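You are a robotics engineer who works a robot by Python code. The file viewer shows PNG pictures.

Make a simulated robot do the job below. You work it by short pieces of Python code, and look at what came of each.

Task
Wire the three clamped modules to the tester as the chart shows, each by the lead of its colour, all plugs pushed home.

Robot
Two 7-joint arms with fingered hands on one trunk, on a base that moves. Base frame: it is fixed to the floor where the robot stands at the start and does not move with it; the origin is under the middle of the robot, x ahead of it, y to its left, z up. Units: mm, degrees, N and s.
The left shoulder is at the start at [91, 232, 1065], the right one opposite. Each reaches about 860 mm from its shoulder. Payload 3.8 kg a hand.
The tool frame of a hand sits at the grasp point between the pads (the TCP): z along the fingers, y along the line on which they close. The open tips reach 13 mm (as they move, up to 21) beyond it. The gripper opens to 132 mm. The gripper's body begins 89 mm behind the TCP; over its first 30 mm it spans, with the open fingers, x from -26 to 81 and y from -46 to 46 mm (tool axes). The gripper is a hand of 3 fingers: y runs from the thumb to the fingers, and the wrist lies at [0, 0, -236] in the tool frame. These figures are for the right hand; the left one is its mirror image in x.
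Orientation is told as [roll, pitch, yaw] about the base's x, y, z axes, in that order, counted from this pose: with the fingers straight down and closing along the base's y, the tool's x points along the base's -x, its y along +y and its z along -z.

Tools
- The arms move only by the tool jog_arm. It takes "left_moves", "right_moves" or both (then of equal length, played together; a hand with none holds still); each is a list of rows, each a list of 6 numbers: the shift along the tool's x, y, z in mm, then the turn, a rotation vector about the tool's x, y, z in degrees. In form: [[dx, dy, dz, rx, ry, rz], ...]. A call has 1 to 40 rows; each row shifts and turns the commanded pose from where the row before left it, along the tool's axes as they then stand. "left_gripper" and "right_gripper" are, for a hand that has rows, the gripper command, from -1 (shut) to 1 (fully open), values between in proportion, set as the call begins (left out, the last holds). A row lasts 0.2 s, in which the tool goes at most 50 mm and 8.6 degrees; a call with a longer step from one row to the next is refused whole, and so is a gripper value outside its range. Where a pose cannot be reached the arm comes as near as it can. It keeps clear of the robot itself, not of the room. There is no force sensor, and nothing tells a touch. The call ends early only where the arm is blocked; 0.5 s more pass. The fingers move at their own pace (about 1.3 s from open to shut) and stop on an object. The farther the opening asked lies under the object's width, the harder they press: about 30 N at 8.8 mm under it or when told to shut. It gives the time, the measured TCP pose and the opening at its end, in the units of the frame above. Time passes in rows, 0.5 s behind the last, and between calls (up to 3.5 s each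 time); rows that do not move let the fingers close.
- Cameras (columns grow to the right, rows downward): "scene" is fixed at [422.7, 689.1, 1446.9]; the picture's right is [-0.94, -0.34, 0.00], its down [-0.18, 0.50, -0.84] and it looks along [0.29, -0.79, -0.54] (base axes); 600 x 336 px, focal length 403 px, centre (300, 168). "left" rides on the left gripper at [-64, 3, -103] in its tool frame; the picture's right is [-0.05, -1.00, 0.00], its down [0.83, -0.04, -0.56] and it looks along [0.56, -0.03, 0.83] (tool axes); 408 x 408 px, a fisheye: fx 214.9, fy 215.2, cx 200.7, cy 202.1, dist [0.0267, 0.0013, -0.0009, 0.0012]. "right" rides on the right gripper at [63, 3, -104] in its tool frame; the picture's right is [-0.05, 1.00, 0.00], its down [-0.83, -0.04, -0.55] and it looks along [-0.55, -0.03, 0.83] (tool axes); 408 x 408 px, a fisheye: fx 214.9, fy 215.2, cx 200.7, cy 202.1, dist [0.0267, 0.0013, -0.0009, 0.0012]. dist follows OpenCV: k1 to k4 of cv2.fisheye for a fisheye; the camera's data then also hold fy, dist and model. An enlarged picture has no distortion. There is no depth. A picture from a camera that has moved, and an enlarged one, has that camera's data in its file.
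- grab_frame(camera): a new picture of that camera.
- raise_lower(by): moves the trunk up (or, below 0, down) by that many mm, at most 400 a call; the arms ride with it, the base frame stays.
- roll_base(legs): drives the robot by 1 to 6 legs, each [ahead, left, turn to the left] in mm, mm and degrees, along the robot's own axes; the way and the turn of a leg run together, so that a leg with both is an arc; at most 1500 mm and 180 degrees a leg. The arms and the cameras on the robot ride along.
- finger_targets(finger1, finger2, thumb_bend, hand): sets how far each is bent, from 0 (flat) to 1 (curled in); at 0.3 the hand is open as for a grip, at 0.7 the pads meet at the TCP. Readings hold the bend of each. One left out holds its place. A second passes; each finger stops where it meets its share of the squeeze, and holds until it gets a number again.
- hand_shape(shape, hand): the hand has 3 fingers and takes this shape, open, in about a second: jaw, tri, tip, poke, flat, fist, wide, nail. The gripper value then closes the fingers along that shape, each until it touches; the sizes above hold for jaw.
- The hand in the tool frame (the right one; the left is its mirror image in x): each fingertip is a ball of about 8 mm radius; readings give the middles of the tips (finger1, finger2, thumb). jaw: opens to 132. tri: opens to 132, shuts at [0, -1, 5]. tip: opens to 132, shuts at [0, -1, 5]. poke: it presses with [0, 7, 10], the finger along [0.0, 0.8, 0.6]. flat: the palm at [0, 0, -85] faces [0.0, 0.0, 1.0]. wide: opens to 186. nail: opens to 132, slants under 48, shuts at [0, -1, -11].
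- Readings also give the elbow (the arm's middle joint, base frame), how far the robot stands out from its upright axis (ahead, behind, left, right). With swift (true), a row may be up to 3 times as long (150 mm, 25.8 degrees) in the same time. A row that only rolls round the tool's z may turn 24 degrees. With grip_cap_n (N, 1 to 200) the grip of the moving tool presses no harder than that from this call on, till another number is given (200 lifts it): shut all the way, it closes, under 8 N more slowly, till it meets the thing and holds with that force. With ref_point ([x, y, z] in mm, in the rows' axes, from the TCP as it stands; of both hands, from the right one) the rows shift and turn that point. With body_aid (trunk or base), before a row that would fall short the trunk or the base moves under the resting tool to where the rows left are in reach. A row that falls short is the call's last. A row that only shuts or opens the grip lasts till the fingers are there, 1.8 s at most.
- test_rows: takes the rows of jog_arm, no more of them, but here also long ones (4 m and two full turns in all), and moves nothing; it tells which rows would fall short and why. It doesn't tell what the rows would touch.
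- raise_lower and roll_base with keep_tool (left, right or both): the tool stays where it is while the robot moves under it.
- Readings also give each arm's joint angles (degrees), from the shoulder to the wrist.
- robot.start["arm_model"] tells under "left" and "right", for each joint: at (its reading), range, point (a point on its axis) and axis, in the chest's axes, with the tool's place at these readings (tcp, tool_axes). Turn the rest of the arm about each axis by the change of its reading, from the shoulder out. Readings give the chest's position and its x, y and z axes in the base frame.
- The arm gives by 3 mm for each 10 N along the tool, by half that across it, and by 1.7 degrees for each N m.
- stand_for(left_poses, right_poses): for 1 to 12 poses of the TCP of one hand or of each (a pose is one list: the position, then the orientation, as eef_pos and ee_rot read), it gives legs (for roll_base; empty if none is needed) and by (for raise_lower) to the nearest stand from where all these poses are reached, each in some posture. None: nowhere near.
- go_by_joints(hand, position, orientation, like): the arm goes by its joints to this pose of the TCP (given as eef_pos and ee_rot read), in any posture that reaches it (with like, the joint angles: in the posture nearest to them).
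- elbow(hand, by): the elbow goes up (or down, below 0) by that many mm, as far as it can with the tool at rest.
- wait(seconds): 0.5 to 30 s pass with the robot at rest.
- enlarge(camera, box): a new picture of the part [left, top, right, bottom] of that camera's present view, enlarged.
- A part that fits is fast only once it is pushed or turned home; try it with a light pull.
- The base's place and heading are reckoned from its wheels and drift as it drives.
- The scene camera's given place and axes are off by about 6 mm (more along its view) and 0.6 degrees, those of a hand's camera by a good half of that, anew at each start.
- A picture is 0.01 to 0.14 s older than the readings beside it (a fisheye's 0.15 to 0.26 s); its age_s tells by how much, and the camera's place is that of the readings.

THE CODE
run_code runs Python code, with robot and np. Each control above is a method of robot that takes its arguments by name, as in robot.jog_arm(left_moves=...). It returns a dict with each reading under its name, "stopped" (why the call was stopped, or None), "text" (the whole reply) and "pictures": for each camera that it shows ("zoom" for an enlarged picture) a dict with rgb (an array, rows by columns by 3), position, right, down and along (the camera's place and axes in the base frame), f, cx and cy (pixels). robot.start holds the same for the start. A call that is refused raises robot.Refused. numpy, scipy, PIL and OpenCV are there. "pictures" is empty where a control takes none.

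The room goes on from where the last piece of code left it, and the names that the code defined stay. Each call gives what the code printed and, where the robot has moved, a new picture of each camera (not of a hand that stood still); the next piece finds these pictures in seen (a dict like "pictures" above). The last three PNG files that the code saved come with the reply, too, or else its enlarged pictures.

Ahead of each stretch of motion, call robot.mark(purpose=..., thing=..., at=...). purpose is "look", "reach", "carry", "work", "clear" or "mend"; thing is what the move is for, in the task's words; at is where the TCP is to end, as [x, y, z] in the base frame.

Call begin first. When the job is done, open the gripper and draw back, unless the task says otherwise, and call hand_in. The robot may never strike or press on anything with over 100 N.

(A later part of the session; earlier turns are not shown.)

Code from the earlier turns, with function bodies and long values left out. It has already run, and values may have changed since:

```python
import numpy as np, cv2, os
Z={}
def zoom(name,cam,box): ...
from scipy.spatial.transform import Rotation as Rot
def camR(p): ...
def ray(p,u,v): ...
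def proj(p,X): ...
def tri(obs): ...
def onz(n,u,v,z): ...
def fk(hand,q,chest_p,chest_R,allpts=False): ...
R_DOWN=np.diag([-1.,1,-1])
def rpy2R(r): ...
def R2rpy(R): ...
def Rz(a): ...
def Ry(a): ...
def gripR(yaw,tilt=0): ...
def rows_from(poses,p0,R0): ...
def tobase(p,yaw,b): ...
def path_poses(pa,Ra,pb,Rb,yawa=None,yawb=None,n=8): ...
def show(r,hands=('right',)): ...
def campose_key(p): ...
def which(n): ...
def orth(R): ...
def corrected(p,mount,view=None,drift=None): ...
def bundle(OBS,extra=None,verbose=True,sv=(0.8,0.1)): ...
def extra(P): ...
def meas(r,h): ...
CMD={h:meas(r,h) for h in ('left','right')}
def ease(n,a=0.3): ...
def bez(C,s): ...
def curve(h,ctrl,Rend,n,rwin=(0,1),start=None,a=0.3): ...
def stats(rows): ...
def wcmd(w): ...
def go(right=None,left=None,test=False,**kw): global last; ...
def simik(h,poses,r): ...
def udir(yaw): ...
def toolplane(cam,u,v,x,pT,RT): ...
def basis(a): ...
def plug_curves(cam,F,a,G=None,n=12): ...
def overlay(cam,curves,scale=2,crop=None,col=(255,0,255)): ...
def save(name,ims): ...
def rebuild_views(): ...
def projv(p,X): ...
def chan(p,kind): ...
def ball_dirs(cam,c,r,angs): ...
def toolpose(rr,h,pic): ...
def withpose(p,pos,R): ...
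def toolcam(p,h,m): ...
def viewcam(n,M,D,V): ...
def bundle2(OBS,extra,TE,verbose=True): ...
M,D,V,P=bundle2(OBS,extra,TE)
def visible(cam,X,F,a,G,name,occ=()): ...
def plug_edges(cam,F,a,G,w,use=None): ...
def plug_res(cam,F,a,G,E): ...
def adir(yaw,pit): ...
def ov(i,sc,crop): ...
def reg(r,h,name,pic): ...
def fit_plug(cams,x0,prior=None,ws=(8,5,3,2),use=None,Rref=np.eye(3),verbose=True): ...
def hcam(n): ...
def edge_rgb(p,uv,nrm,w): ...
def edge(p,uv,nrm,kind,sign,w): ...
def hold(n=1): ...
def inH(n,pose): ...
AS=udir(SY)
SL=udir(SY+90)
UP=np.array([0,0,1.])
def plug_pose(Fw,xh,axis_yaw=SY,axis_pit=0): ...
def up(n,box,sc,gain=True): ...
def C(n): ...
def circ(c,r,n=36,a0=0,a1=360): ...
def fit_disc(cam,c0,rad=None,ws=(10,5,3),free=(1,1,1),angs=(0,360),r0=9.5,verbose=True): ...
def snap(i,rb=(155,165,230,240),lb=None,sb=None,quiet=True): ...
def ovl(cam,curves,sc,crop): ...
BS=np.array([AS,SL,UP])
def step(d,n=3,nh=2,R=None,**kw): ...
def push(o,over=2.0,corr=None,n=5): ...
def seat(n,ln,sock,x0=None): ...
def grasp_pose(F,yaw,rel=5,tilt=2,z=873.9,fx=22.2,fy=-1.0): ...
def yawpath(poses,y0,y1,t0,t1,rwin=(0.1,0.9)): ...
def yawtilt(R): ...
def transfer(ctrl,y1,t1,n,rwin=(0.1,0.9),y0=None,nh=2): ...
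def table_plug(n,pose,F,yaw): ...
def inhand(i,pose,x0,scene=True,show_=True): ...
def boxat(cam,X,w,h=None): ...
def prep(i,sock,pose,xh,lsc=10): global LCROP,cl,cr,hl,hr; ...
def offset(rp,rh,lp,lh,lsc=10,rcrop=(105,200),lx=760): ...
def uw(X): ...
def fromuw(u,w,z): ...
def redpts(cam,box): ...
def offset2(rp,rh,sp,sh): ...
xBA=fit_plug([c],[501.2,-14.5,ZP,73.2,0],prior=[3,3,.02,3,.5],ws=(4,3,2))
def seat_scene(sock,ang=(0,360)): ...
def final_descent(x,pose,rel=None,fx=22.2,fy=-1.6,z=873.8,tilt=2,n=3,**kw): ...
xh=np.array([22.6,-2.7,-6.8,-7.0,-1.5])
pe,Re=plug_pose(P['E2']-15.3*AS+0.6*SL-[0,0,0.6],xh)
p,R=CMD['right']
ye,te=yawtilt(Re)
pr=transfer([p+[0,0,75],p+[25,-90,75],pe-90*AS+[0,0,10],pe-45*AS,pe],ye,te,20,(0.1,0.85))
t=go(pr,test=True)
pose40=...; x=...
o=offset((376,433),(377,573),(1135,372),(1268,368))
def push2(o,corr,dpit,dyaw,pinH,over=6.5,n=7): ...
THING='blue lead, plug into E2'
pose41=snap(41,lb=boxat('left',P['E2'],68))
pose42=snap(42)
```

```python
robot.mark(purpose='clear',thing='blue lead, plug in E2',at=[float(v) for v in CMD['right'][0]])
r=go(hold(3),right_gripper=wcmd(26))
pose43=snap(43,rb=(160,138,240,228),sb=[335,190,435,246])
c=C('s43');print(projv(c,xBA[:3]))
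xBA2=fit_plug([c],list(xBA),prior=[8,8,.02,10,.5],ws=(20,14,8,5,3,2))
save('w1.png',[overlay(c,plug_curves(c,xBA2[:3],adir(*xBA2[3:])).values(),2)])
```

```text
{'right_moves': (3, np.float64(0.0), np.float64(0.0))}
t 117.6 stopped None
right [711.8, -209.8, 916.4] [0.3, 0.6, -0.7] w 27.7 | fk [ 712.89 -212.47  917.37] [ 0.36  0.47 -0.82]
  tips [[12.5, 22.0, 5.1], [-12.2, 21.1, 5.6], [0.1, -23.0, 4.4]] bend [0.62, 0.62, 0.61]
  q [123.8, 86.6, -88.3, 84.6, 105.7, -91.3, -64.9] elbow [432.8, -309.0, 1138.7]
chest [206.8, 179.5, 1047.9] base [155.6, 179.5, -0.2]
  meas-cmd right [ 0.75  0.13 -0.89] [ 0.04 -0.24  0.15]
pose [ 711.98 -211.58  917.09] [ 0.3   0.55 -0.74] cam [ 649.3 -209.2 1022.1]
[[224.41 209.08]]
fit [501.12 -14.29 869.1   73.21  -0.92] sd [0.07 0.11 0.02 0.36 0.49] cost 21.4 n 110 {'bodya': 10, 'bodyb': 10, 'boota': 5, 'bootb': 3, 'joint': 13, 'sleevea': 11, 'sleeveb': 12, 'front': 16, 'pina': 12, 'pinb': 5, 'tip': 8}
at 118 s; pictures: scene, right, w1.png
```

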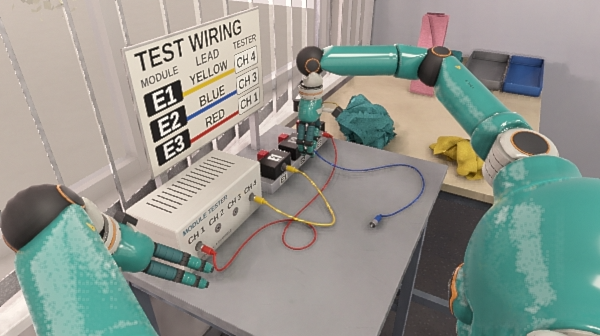

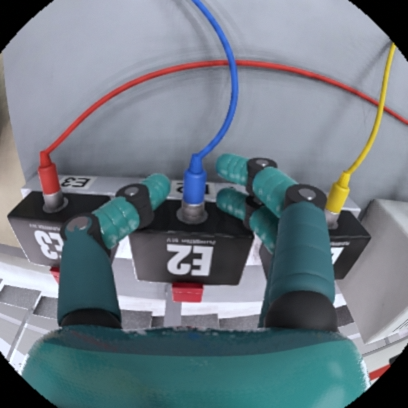

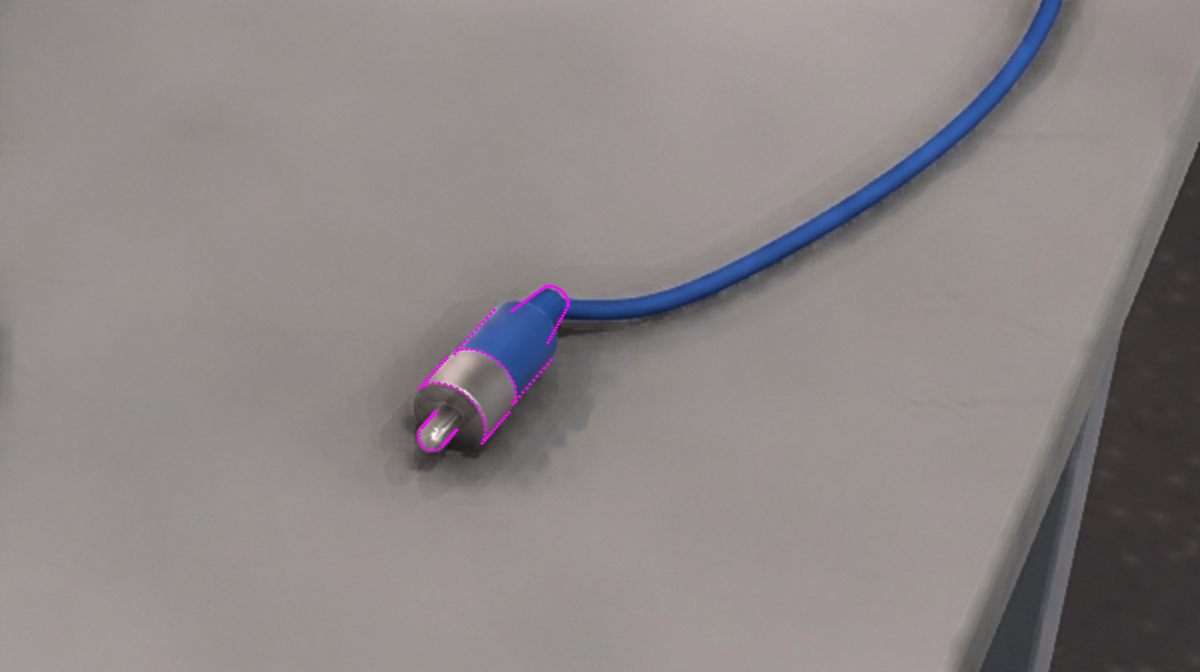

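```python
xBA2[3]=74.0
pg,Rg=grasp_pose(xBA2[:3]+[0,-1,0],xBA2[3],rel=6.5);print(pg)
p,R=CMD['right']
pr=transfer([p+[-8,1,75],p+[-70,50,65],pg+[20,-20,95],pg+[0,0,70],pg+[0,0,8]],xBA2[3]+6.5,2,19,(0.1,0.85))
print(np.array([q for q,_ in pr])[:5]);t=go(pr+[(pg,Rg)],test=True)
if 'every row' in t['text']:
    robot.mark(purpose='reach',thing='blue lead, second plug',at=[float(v) for v in pg])
    r=go(pr)
    pose44=snap(44,rb=(150,138,240,228))
    x,im=table_plug('r44',pose44,xBA2[:3],xBA2[3])
    save('x1.png',[im,seat_scene('E2')])
```

```text
[496.42 -37.29 873.9 ]
[[ 711.03 -211.13  922.18]
 [ 709.13 -210.29  931.47]
 [ 704.1  -207.25  944.33]
 [ 693.77 -199.99  957.24]
 [ 678.54 -188.5   966.38]]
{'right_moves': (22, np.float64(24.1), np.float64(6.4))}
every row is in reach
right fingertips at the last pose, as now bent (base frame): [[472.0, -45.0, 868.0], [477.0, -22.0, 869.0], [518.0, -41.0, 870.0]]
{'right_moves': (21, np.float64(24.1), np.float64(6.4))}
t 121.9 stopped None
right [496.1, -36.5, 880.6] [0.0, -2.3, 80.4] w 27.6 | fk [495.06 -38.48 881.62] [ 0.07 -2.22 80.34]
  tips [[12.5, 22.0, 5.1], [-12.2, 21.1, 5.6], [0.1, -23.0, 4.4]] bend [0.62, 0.62, 0.61]
  q [124.3, 93.3, -81.5, 143.8, 106.4, -80.4, -93.8] elbow [398.3, -332.0, 1147.0]
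chest [205.6, 179.1, 1048.8] base [155.6, 179.5, -0.2]
  meas-cmd right [-0.83 -0.2  -0.79] [ 0.26 -0.01 -0.13]
pose [495.21 -37.99 881.46] [ 0.02 -2.26 80.36] cam [ 480.3 -104.6  983.6]
fit [500.18 -15.99 869.1   74.03  -0.77] sd [0.05 0.12 0.02 0.11 0.54] cost 23.9 n 93 {'bodya': 12, 'bodyb': 12, 'boota': 10, 'bootb': 8, 'joint': 17, 'sleevea': 7, 'sleeveb': 12, 'front': 8, 'tip': 2}
in H [ 22.02  -1.22 -13.24] rel yaw -6.333408616282185
disc [-0.03 -0.   -0.39 10.65] cost 4.3 n 48
E2 sleeve front - hole [ 0.02 -0.02  0.09] yaw -0.1 pitch 1.6
at 122 s; pictures: scene, right, x1.png
```

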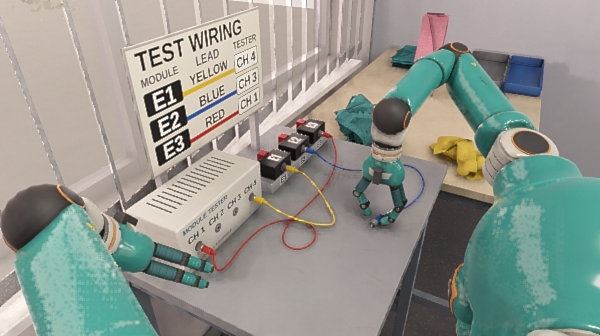

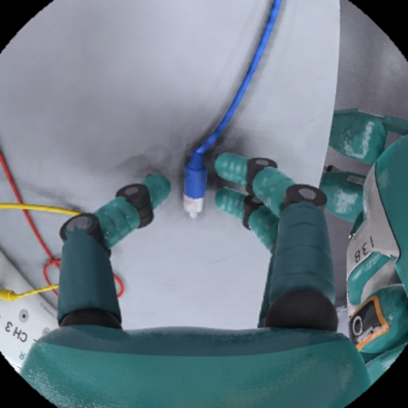

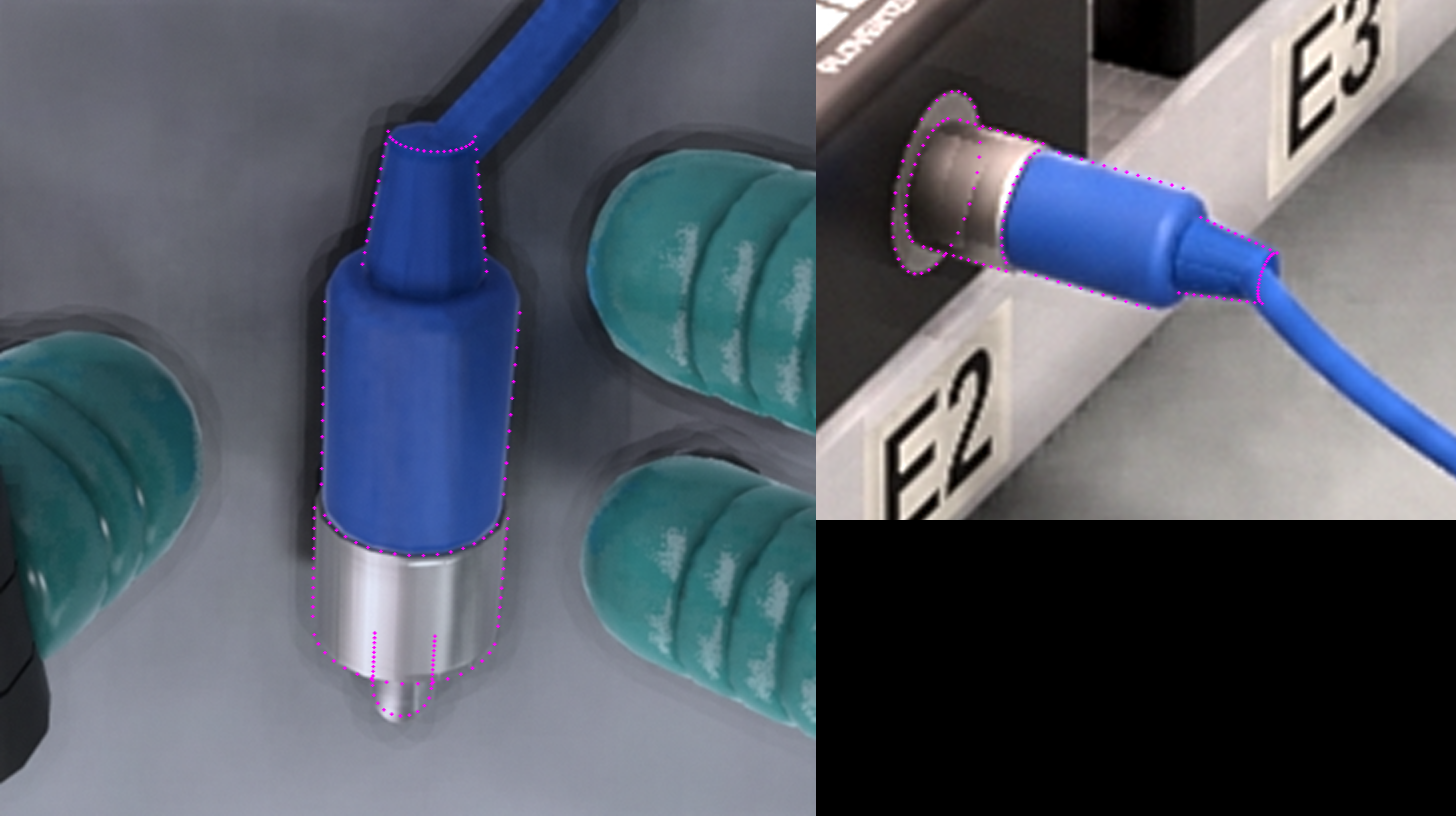

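```python
r=final_descent(x,pose44,fx=22.4,z=873.9,tilt=3)
pose45=snap(45,rb=(155,150,230,225),sb=[335,190,435,246])
xh=inhand(45,pose45,[22.8,-2.6,-6.8,-7,-2.5],scene=True,show_=False)
cams=[hcam('r45'),inH('s45',pose45)]
save('y1.png',[overlay(c,list(plug_curves(c,xh[:3],adir(*xh[3:])).values()),2) for c in cams])
```

```text
shift [-0.43 -0.23 -7.56] turn 0.0
{'right_moves': (3, np.float64(3.6), np.float64(0.5))}
t 123.0 stopped None
right [495.1, -38.1, 875.3] [-0.1, -2.9, 80.4] w 27.6 | fk [494.63 -37.33 876.18] [-0.17 -2.95 80.29]
  tips [[12.1, 21.3, 4.6], [-12.2, 21.1, 5.6], [0.1, -23.0, 4.4]] bend [0.62, 0.62, 0.61]
  q [104.3, 91.9, -59.4, 143.9, 105.1, -85.3, -92.4] elbow [401.3, -331.3, 1115.2]
chest [205.0, 180.6, 1048.5] base [155.6, 179.5, -0.2]
  meas-cmd right [-1.13 -0.19  1.4 ] [-0.1  -0.12 -0.16]
{'right_moves': (5, np.float64(0.0), np.float64(0.0))}
t 125.1 stopped None
right [495.2, -38.1, 875.4] [-0.1, -2.9, 80.4] w 9.1 | fk [494.59 -37.36 876.36] [-0.19 -2.93 80.29]
  tips [[12.0, 10.6, 5.1], [-12.5, 10.8, 5.3], [-0.2, -11.8, 1.6]] bend [0.69, 0.68, 0.67]
  q [104.4, 91.9, -59.5, 143.9, 105.1, -85.3, -92.4] elbow [401.3, -331.3, 1115.2]
chest [204.9, 180.6, 1048.6] base [155.6, 179.5, -0.2]
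  meas-cmd right [-1.1  -0.21  1.54] [-0.11 -0.13 -0.16]
pose [494.77 -38.31 875.88] [-0.2  -2.94 80.37] cam [ 479.8 -106.2  976.5]
fit [23.68 -2.63 -7.21 -6.77 -1.3 ] sd [0.1  0.06 0.09 0.13 0.47] cost 45.0 n 100 {'bodyb': 5, 'boota': 10, 'joint': 3, 'sleeveb': 4, 'front': 8, 'pina': 1, 'pinb': 1, 'tip': 5}
at 125 s; pictures: scene, right
```

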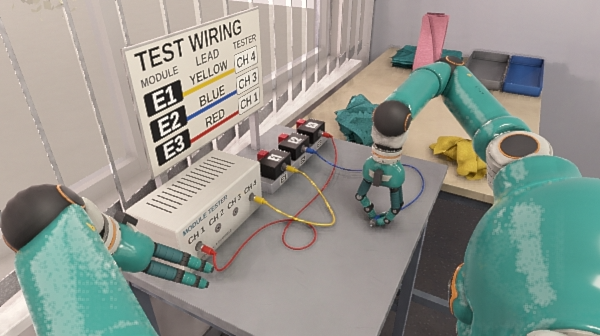

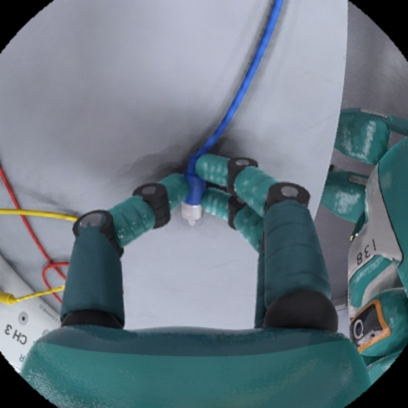

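View /workdir/runs/start0/y1.png

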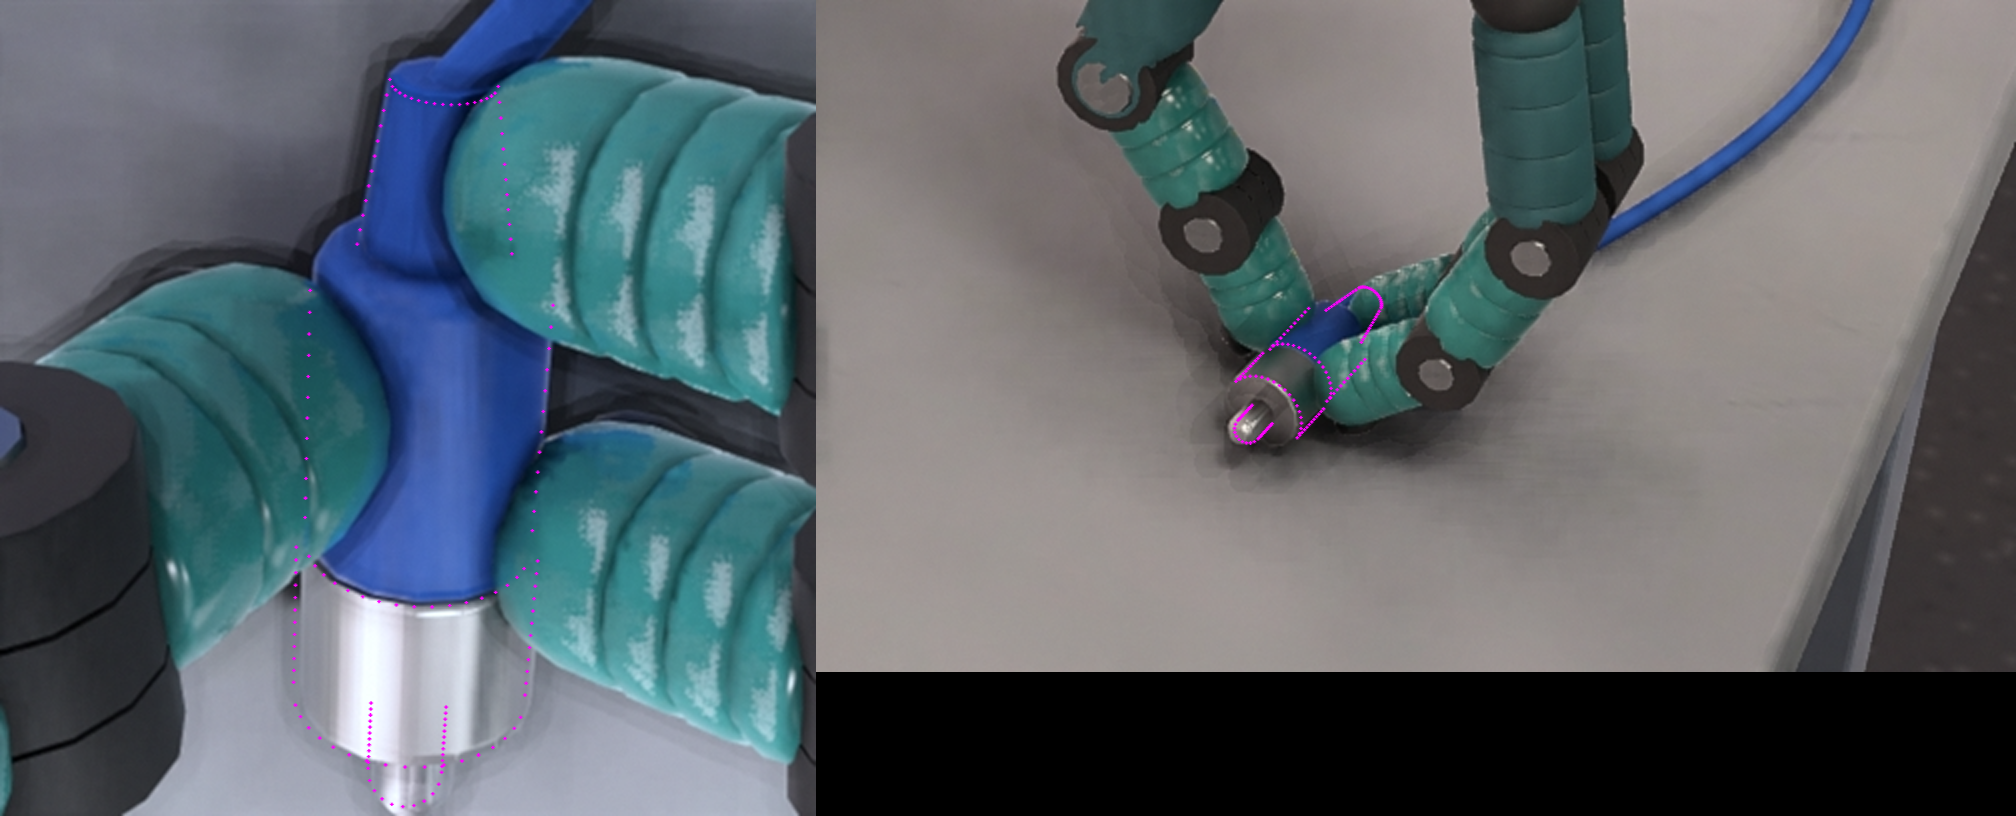

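```python
xh[4]=-1.5
pe,Re=plug_pose(P['CH3']-14.8*AS-0.4*SL-[0,0,0.5],xh);print(pe,R2rpy(Re))
p,R=CMD['right'];ye,te=yawtilt(Re)
pr=transfer([p+[3,3,90],p+[50,110,100],pe-110*AS+[0,5,25],pe-50*AS,pe],ye,te,21,(0.1,0.85))
t=go(pr,test=True)
if 'every row' in t['text']:
    robot.mark(purpose='carry',thing='blue lead, second plug to CH 3',at=[float(v) for v in pe])
    r=go(pr)
    pose46=snap(46,lb=boxat('left',P['CH3'],68))
    ims,x,Fw,aw=prep(46,'CH3',pose46,xh)
    save('z1.png',ims);save('z2.png',[up('r46',(105,200,295,400),4),up('l46',LCROP,10)])
```

```text
[741.87  97.76 917.43] [ 0.   -1.51 -1.53]
{'right_moves': (23, np.float64(21.6), np.float64(5.8))}
every row is in reach
right fingertips at the last pose, as now bent (base frame): [[730.0, 108.0, 913.0], [754.0, 109.0, 913.0], [741.0, 87.0, 916.0]]
{'right_moves': (23, np.float64(21.6), np.float64(5.8))}
t 130.2 stopped None
right [740.5, 97.5, 916.5] [0.2, -1.4, -1.4] w 0.0 | fk [741.44  97.56 916.84] [ 0.22 -1.57 -1.38]
  tips [[11.9, 1.2, 3.7], [-12.2, 1.5, 2.8], [-0.5, 0.2, 1.3]] bend [0.73, 0.73, 0.71]
  q [122.8, 47.9, -73.7, 79.1, 97.6, -95.4, -29.9] elbow [558.5, -142.8, 1116.2]
chest [205.0, 180.0, 1049.8] base [155.6, 179.5, -0.2]
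  meas-cmd right [-0.89 -0.23 -0.75] [0.21 0.02 0.15]
pose [741.15  97.15 916.84] [ 0.2  -1.48 -1.37] cam [ 675.9  100.6 1019.5]
disc [-0.58 -0.53 -0.99 10.65] cost 12.8 n 37
disc in right picture [[202.6  350.35]]
fit [ 24.81  -2.65  -7.21 -10.79  -1.7 ] sd [0.15 0.25 0.1  1.63 0.78] cost 1.6 n 11 {'sleevea': 2, 'front': 1, 'tip': 3}
one-view offset of pin centre [-7.19 -0.8  -0.13] axis yaw err -3.84421742470961 pitch -0.27877255118393085
left crop (155, 169, 230, 249) socket [[205.45 204.54]] pin [[179.71 200.  ]]
at 131 s; pictures: scene, right, z1.png, z2.png
```

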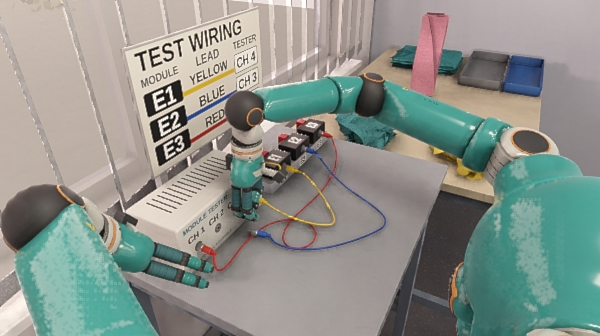

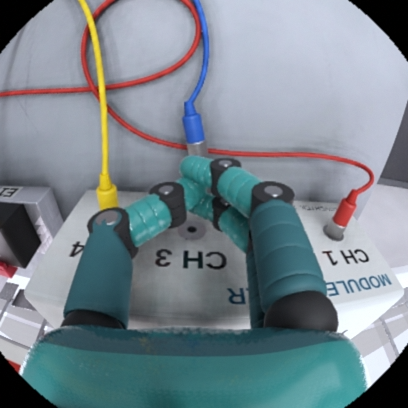

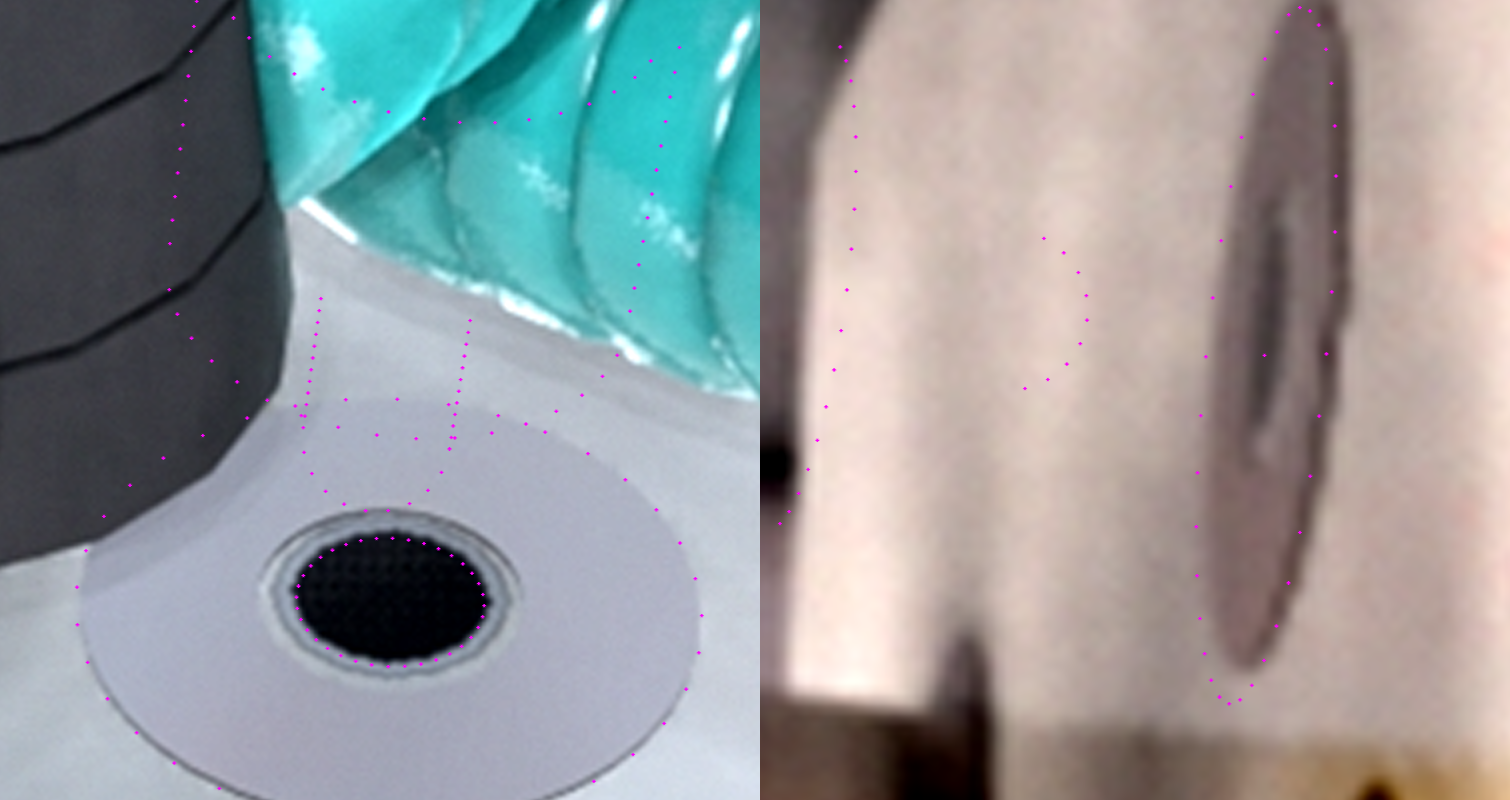

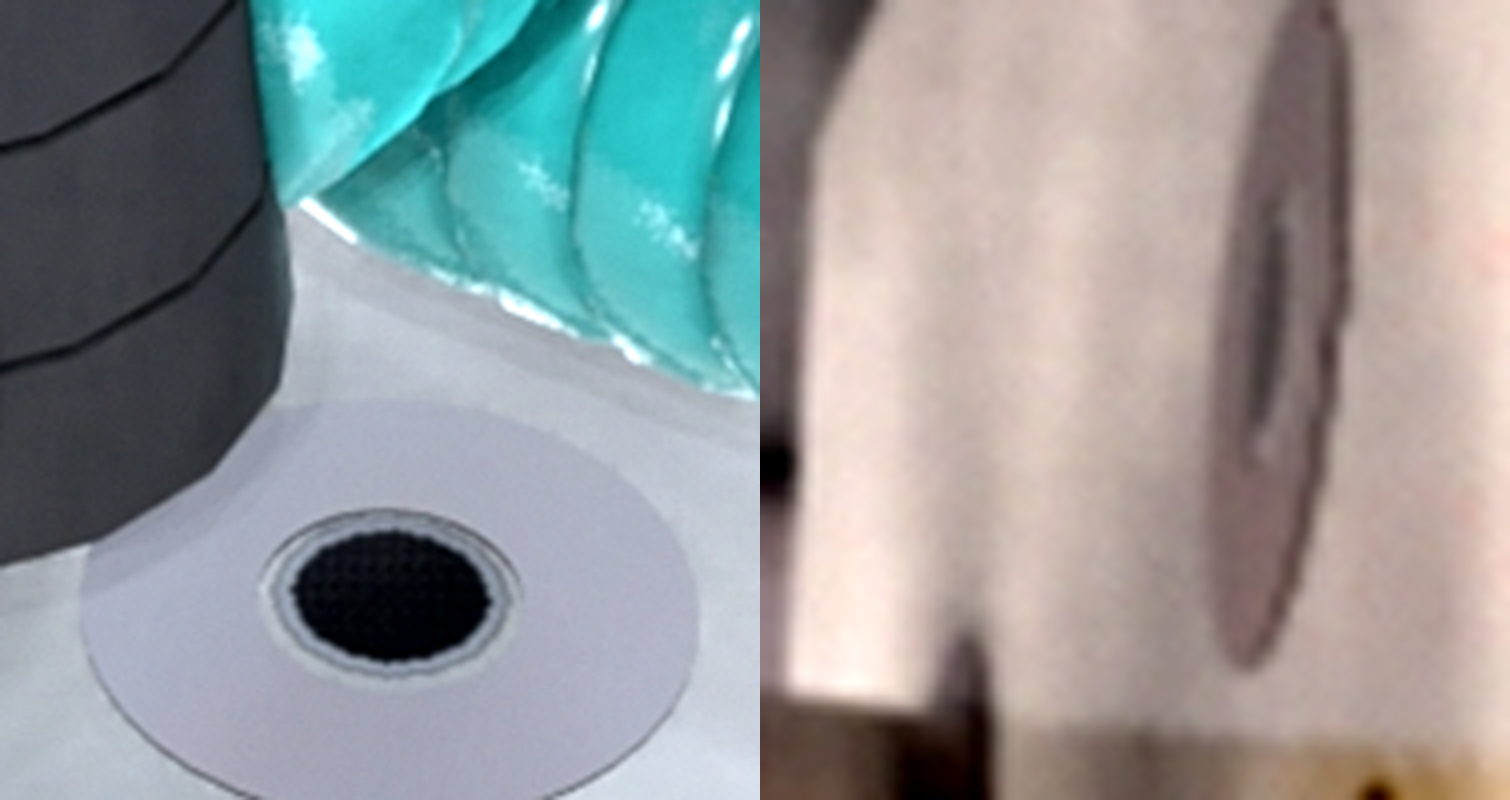

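```python
r=robot.wait(seconds=0.5);last=r
pose47=snap(47,rb=(150,85,240,175),lb=[125,150,205,230],sb=[210,205,310,261])
save('aa1.png',[up('r47',(0,0,408,408),2,False),up('l47',(0,0,408,408),2,False)]);save('aa2.png',[up('s47',(0,0,600,336),2,False)])
```

```text
pose [741.04  96.82 916.93] [ 0.19 -1.44 -1.4 ] cam [ 675.9  100.6 1019.6]
at 134 s; pictures: scene, aa1.png, aa2.png
```

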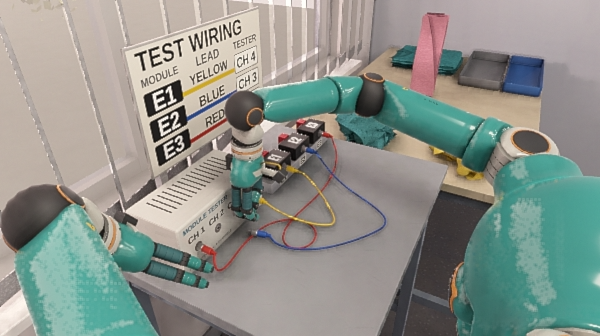

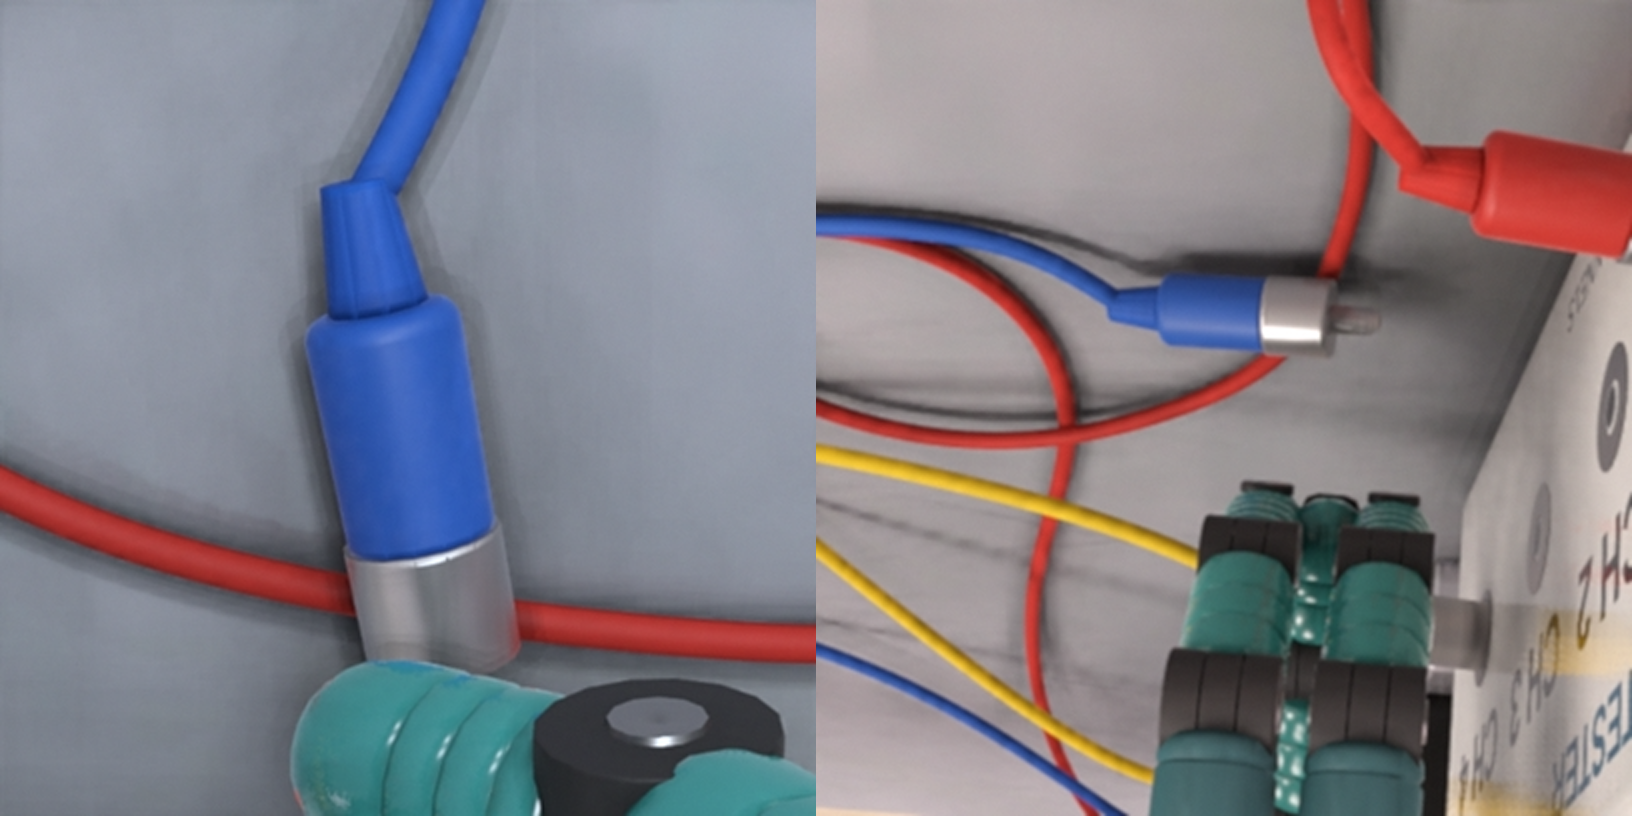

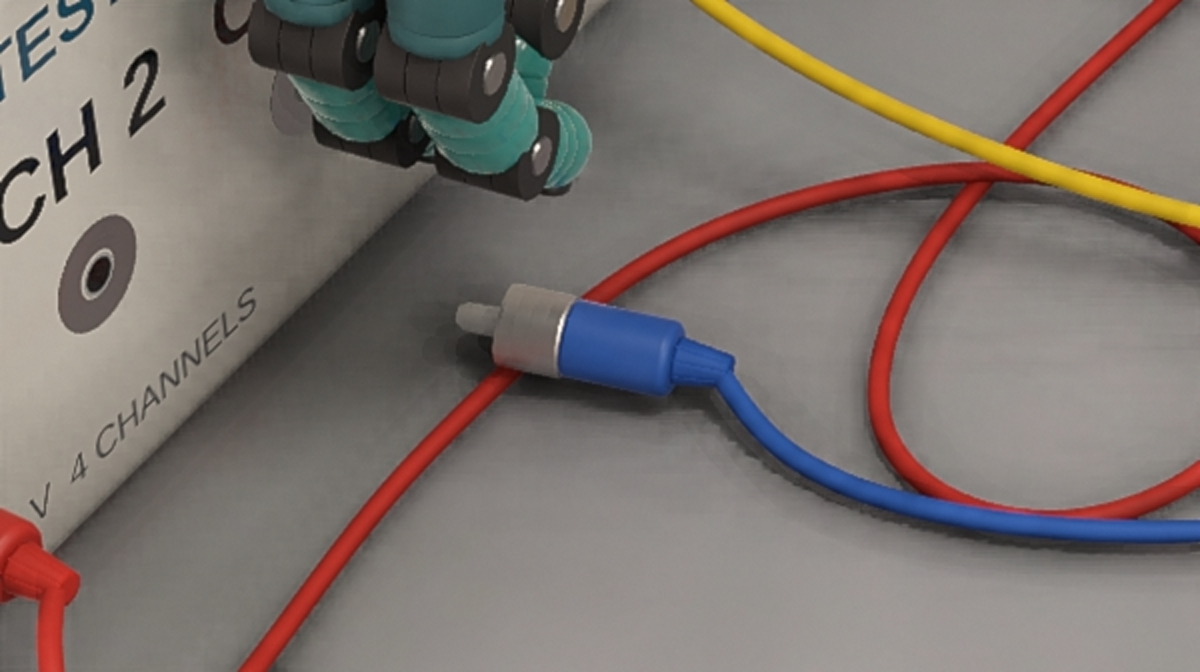

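```python
cr=C('r47');cl=C('l47');cs=C('s47')
Tt,e=tri([(cl,(1372-816)/2,320/2),(cs,471/2,316/2)]);Tb,e2=tri([(cl,(1112-816)/2,304/2),(cs,730/2,370/2),(cr,358/2,184/2)]);d=Tt-Tb
print(Tt,e,Tb,e2,np.linalg.norm(d));a=d/np.linalg.norm(d);x0=list(Tb+42.2*a)+[np.degrees(np.arctan2(a[1],a[0])),np.degrees(np.arcsin(a[2]))];print(x0)
xs=fit_plug([cr,cs],x0,prior=[3,3,3,4,4],ws=(10,6,3,2))
print('rel CH3',BS@(xs[:3]-P['CH3']))
a=adir(*xs[3:]);h=udir(xs[3]);l=udir(xs[3]+90)
print('axis height at s=0,10,22,32',[round(float((xs[:3]-s*a)[2]-861.6),1) for s in(0,10,22,32)])
mr=redpts(cr,(0,200,408,408));ms=redpts(cs,(100,60,520,336))
ps=np.argwhere(cv2.erode(ms.astype(np.uint8),np.ones((7,7),np.uint8)))[:,::-1]+.5
for u in list(range(10,170,30))+list(range(270,408,25)):
    v=np.where(mr[:,u])[0].mean()+.5;o_,d_=ray(cr,u+.5,v);zs=np.linspace(862,880,73);Xs=o_+np.outer((zs-o_[2])/d_[2],d_)
    q=projv(cs,Xs);dist=np.linalg.norm(q[:,None]-ps[None],axis=2).min(1);ii=np.where(dist<dist.min()+.7)[0];X=Xs[ii].mean(0)
    print('s %.1f left %.1f h %.1f'%(-(X-xs[:3])@h,(X-xs[:3])@l,X[2]-861.6),round(dist.min(),1))
save('ab1.png',[overlay(cr,plug_curves(cr,xs[:3],a).values(),2),overlay(cs,plug_curves(cs,xs[:3],a).values(),4,(210,110,400,230))])
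```

```text
[747.53  99.3  870.61] [0.1, 0.1] [697.73  96.24 869.31] [0.6, 0.8, 0.9] 49.912610990416354
[np.float64(739.8357296951938), np.float64(98.82398128256611), np.float64(870.406455225703), np.float64(3.5145698982340026), np.float64(1.491457156009315)]
fit [738.47 100.44 872.1    5.84   3.49] sd [0.04 0.05 0.12 0.13 0.32] cost 40.3 n 186 {'bodya': 12, 'bodyb': 12, 'boota': 11, 'bootb': 9, 'joint': 14, 'sleevea': 10, 'sleeveb': 12, 'front': 5}
rel CH3 [-42.55   1.56 -39.25]
axis height at s=0,10,22,32 [10.5, 9.9, 9.2, 8.5]
s 20.5 left -37.4 h 3.4 0.1
s 17.3 left -32.4 h 3.8 0.1
s 14.1 left -27.4 h 3.5 0.2
s 11.5 left -22.1 h 4.0 0.1
s 9.8 left -16.3 h 6.4 1.7
s 9.8 left -10.0 h 12.8 8.8
s -0.3 left 9.6 h 4.6 0.1
s -1.5 left 14.4 h 5.3 0.2
s -3.1 left 19.3 h 5.1 0.2
s -4.5 left 24.1 h 5.0 0.2
s -5.5 left 29.0 h 5.5 0.0
s -6.4 left 33.8 h 6.1 0.2
at 134 s; pictures: ab1.png
```

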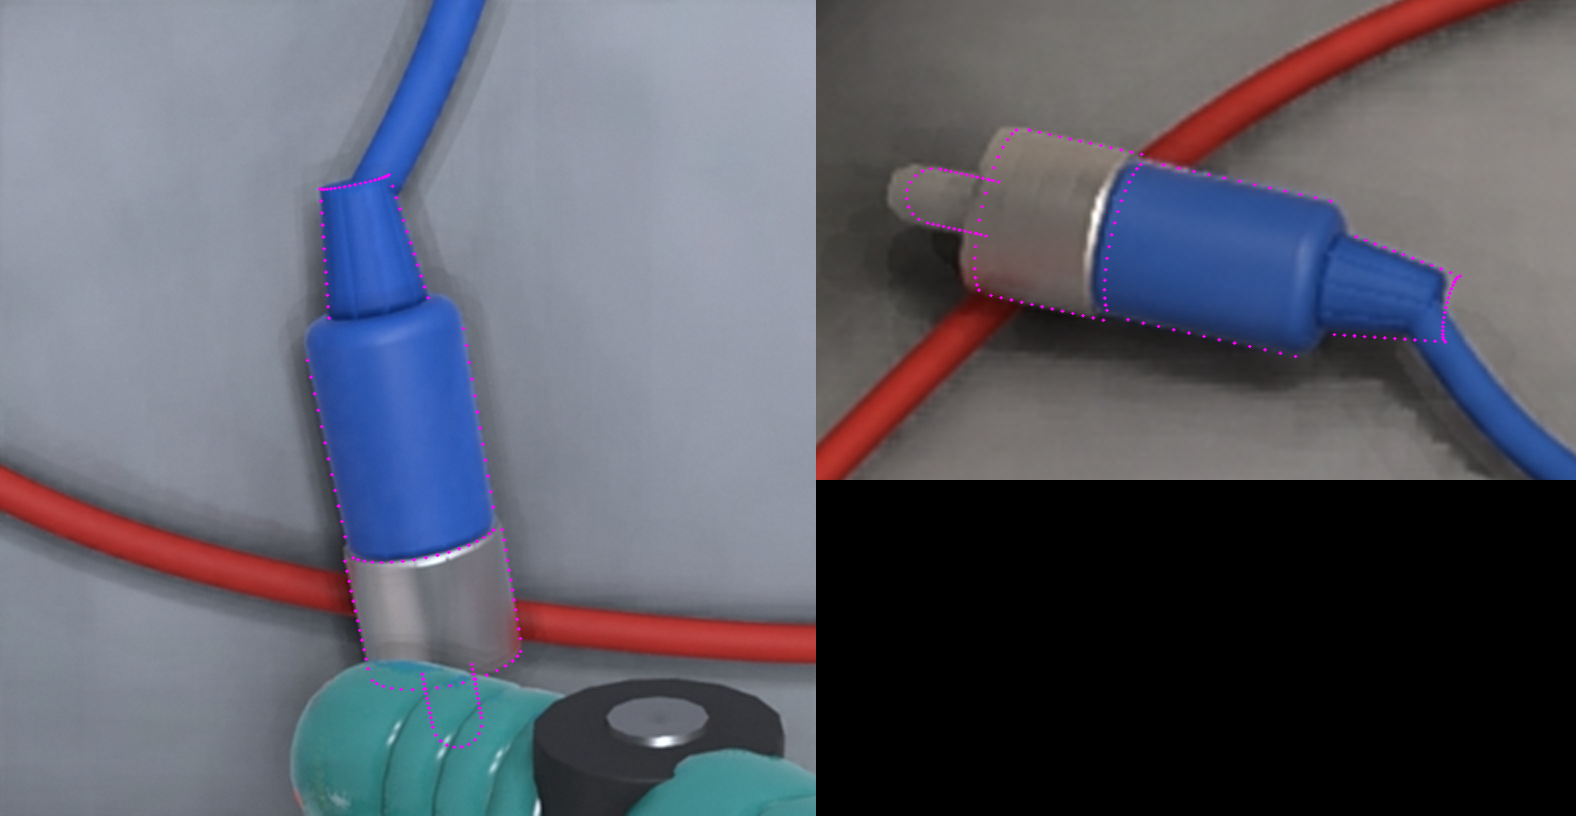

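```python
def tp_(n,u,v,xp):
    o_,d_=ray(toolcam(Z[n],'right',M['right']),u,v);return o_+d_*(xp-o_[0])/d_[0]
TH=[np.array([0,-21.1,3.9]),tp_('r2_f',85,165,10.5)*[0,1,1],tp_('R2',80.5,222,12)*[0,1,1],np.array([0,-34,-88.])];print(TH)
print('closed: ',tp_('R5',147,190,10.5),tp_('R5',92,219,12))
# the yellow plug in CH 4 and its lead
Z['R47']=robot.grab_frame(camera='right')['pictures']['right'];cR=C('R47')
A=cs['rgb'].astype(int);my=(A[...,0]-A[...,2]>70)&(A[...,1]-A[...,2]>55);pys=np.argwhere(cv2.erode(my.astype(np.uint8),np.ones((7,7),np.uint8)))[:,::-1]+.5
A=cR['rgb'].astype(int);mY=(A[...,0]-A[...,2]>60)&(A[...,1]-A[...,2]>55);YC=[]
for v in range(170,40,-15):
    u=np.where(mY[v,:140])[0].mean()+.5;o_,d_=ray(cR,u,v+.5);zs=np.linspace(865,915,101);Xs=o_+np.outer((zs-o_[2])/d_[2],d_)
    q=projv(cl,Xs);Al=cl['rgb'].astype(int);ml=(Al[...,0]-Al[...,2]>70)&(Al[...,1]-Al[...,2]>55);ml[int(0.72*408):]=False;pl_=np.argwhere(cv2.erode(ml.astype(np.uint8),np.ones((5,5),np.uint8)))[:,::-1]+.5
    dist=np.linalg.norm(q[:,None]-pl_[None],axis=2).min(1);YC.append(Xs[dist<dist.min()+.7].mean(0));print(YC[-1],round(dist.min(),1))
OB=[(P['CH4']-s*AS-[0,0,s*.05],7.5 if s<33 else 4.4) for s in range(0,43,2)]+[(y,2.2) for y in YC]
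def thumb_clear(pg,Rg,dy=0):
    pts=[TH[0]+[0,dy,0],TH[1]+[0,dy*.8,0],TH[2]+[0,dy*.45,0],TH[3]];m=[]
    for (A_,B_,rr) in zip(pts[:-1],pts[1:],(9.5,11.5,11.5)):
        for t in np.linspace(0,1,15):
            X=pg+Rg@(A_+(B_-A_)*t);m.append(min(np.linalg.norm(X-o_)-ro-rr for o_,ro in OB))
    return round(min(m),1)
for rel in(6.5,3,0):
    for fy in(-1.6,-3.5):
        pg,Rg=grasp_pose(xs[:3],xs[3],rel=rel,tilt=5.5,z=874.7,fy=fy);print(rel,fy,pg,[thumb_clear(pg+[0,0,dz],Rg) for dz in(0,8,20,40)])
```

```text
[array([  0. , -21.1,   3.9]), array([  0.  , -30.57, -16.27]), array([  0.  , -49.08, -43.78]), array([  0., -34., -88.])]
closed:  [ 10.5  -23.17 -16.33] [ 12.   -43.79 -41.76]
[725.83  41.7  910.75] 42.8
[718.11  41.49 904.5 ] 20.0
[709.68  41.71 899.25] 0.2
[700.47  42.42 896.  ] 0.3
[691.15  43.54 893.25] 0.3
[681.42  43.1  890.5 ] 0.0
[671.54  42.96 888.  ] 0.3
[661.42  42.9  886.  ] 0.4
[650.78  41.87 883.75] 0.1
6.5 -1.6 [715.69  97.09 874.7 ] [np.float64(-3.3), np.float64(1.1), np.float64(7.7), np.float64(19.0)]
6.5 -3.5 [715.28  98.95 874.7 ] [np.float64(-1.7), np.float64(2.6), np.float64(9.3), np.float64(20.5)]
3 -1.6 [715.53  98.49 874.7 ] [np.float64(-1.1), np.float64(2.9), np.float64(9.3), np.float64(20.2)]
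3 -3.5 [715.23 100.37 874.7 ] [np.float64(0.4), np.float64(4.4), np.float64(10.8), np.float64(21.8)]
0 -1.6 [715.46  99.69 874.7 ] [np.float64(1.2), np.float64(4.9), np.float64(10.8), np.float64(21.5)]
0 -3.5 [715.26 101.58 874.7 ] [np.float64(2.6), np.float64(6.3), np.float64(12.3), np.float64(23.0)]
at 136 s; pictures: none, as the robot has not moved
```

```python
pg,Rg=grasp_pose(xs[:3]+0.7*udir(xs[3]),xs[3],rel=2,tilt=5.5,z=874.7,fy=-3.0);print(pg,thumb_clear(pg,Rg,1.6))
p,R=CMD['right'];off=pose47[0]-p;print('off',off)
pr=transfer([pg-off+[3,0,38],pg-off+[0,0,10]],xs[3]+2,5.5,7,(0,0.8))
print([thumb_clear(q+off,Q,1.6) for q,Q in pr])
robot.mark(purpose='mend',thing='blue lead, second plug (slipped): pick it up again',at=[float(v) for v in pg])
r=go(pr,right_gripper=wcmd(22))
pose48=snap(48,rb=(150,138,240,228),lb=[125,150,205,230],sb=[210,205,310,261])
cr=C('r48');x=fit_plug([cr],list(xs),prior=[4,4,.05,5,.7],ws=(20,10,5,3,2));Q=pose48[1]@R_DOWN;print('in H',Q.T@(x[:3]-pose48[0]),'rel',x[3]-R2rpy(pose48[1])[2])
cl=C('l48');tips=[np.array(t) for t in r['right_fingertips']]
save('ac1.png',[overlay(cr,plug_curves(cr,x[:3],adir(*x[3:])).values(),2),overlay(cl,list(plug_curves(cl,x[:3],adir(*x[3:])).values())+[ball_dirs(cl,pose48[0]+pose48[1]@t,7.8,np.arange(0,360,10)) for t in tips[:2]],3,(100,60,380,330))])
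```

```text
[716.   100.35 874.7 ] 1.0
off [-0.83 -0.94 -0.5 ]
[np.float64(18.8), np.float64(18.9), np.float64(17.6), np.float64(14.5), np.float64(10.8), np.float64(7.6), np.float64(6.2), np.float64(6.2), np.float64(6.2)]
{'right_moves': (9, np.float64(8.3), np.float64(2.0))}
t 138.2 stopped None
right [716.2, 100.8, 885.0] [0.1, -5.3, 7.7] w 21.7 | fk [716.82 100.35 885.71] [ 0.09 -5.46  7.61]
  tips [[12.2, 18.3, 5.9], [-11.8, 19.1, 4.6], [0.0, -19.5, 4.3]] bend [0.63, 0.63, 0.63]
  q [119.0, 51.6, -73.5, 92.1, 93.0, -90.3, -30.7] elbow [549.9, -164.2, 1098.5]
chest [205.0, 180.0, 1049.8] base [155.6, 179.5, -0.2]
  meas-cmd right [-0.31 -0.72  0.16] [ 0.08  0.13 -0.17]
pose [716.45 100.65 886.01] [ 0.1  -5.4   7.68] cam [644.1  93.9 984.9]
fit [738.3  100.54 872.09   5.9    2.71] sd [0.11 0.04 0.05 0.1  0.46] cost 15.8 n 106 {'bodya': 12, 'bodyb': 12, 'boota': 10, 'bootb': 8, 'joint': 13, 'sleevea': 12, 'sleeveb': 12, 'front': 17, 'pinb': 2, 'tip': 3}
in H [ 20.23  -3.06 -15.89] rel -1.7806466063461635
at 138 s; pictures: scene, right, ac1.png
```

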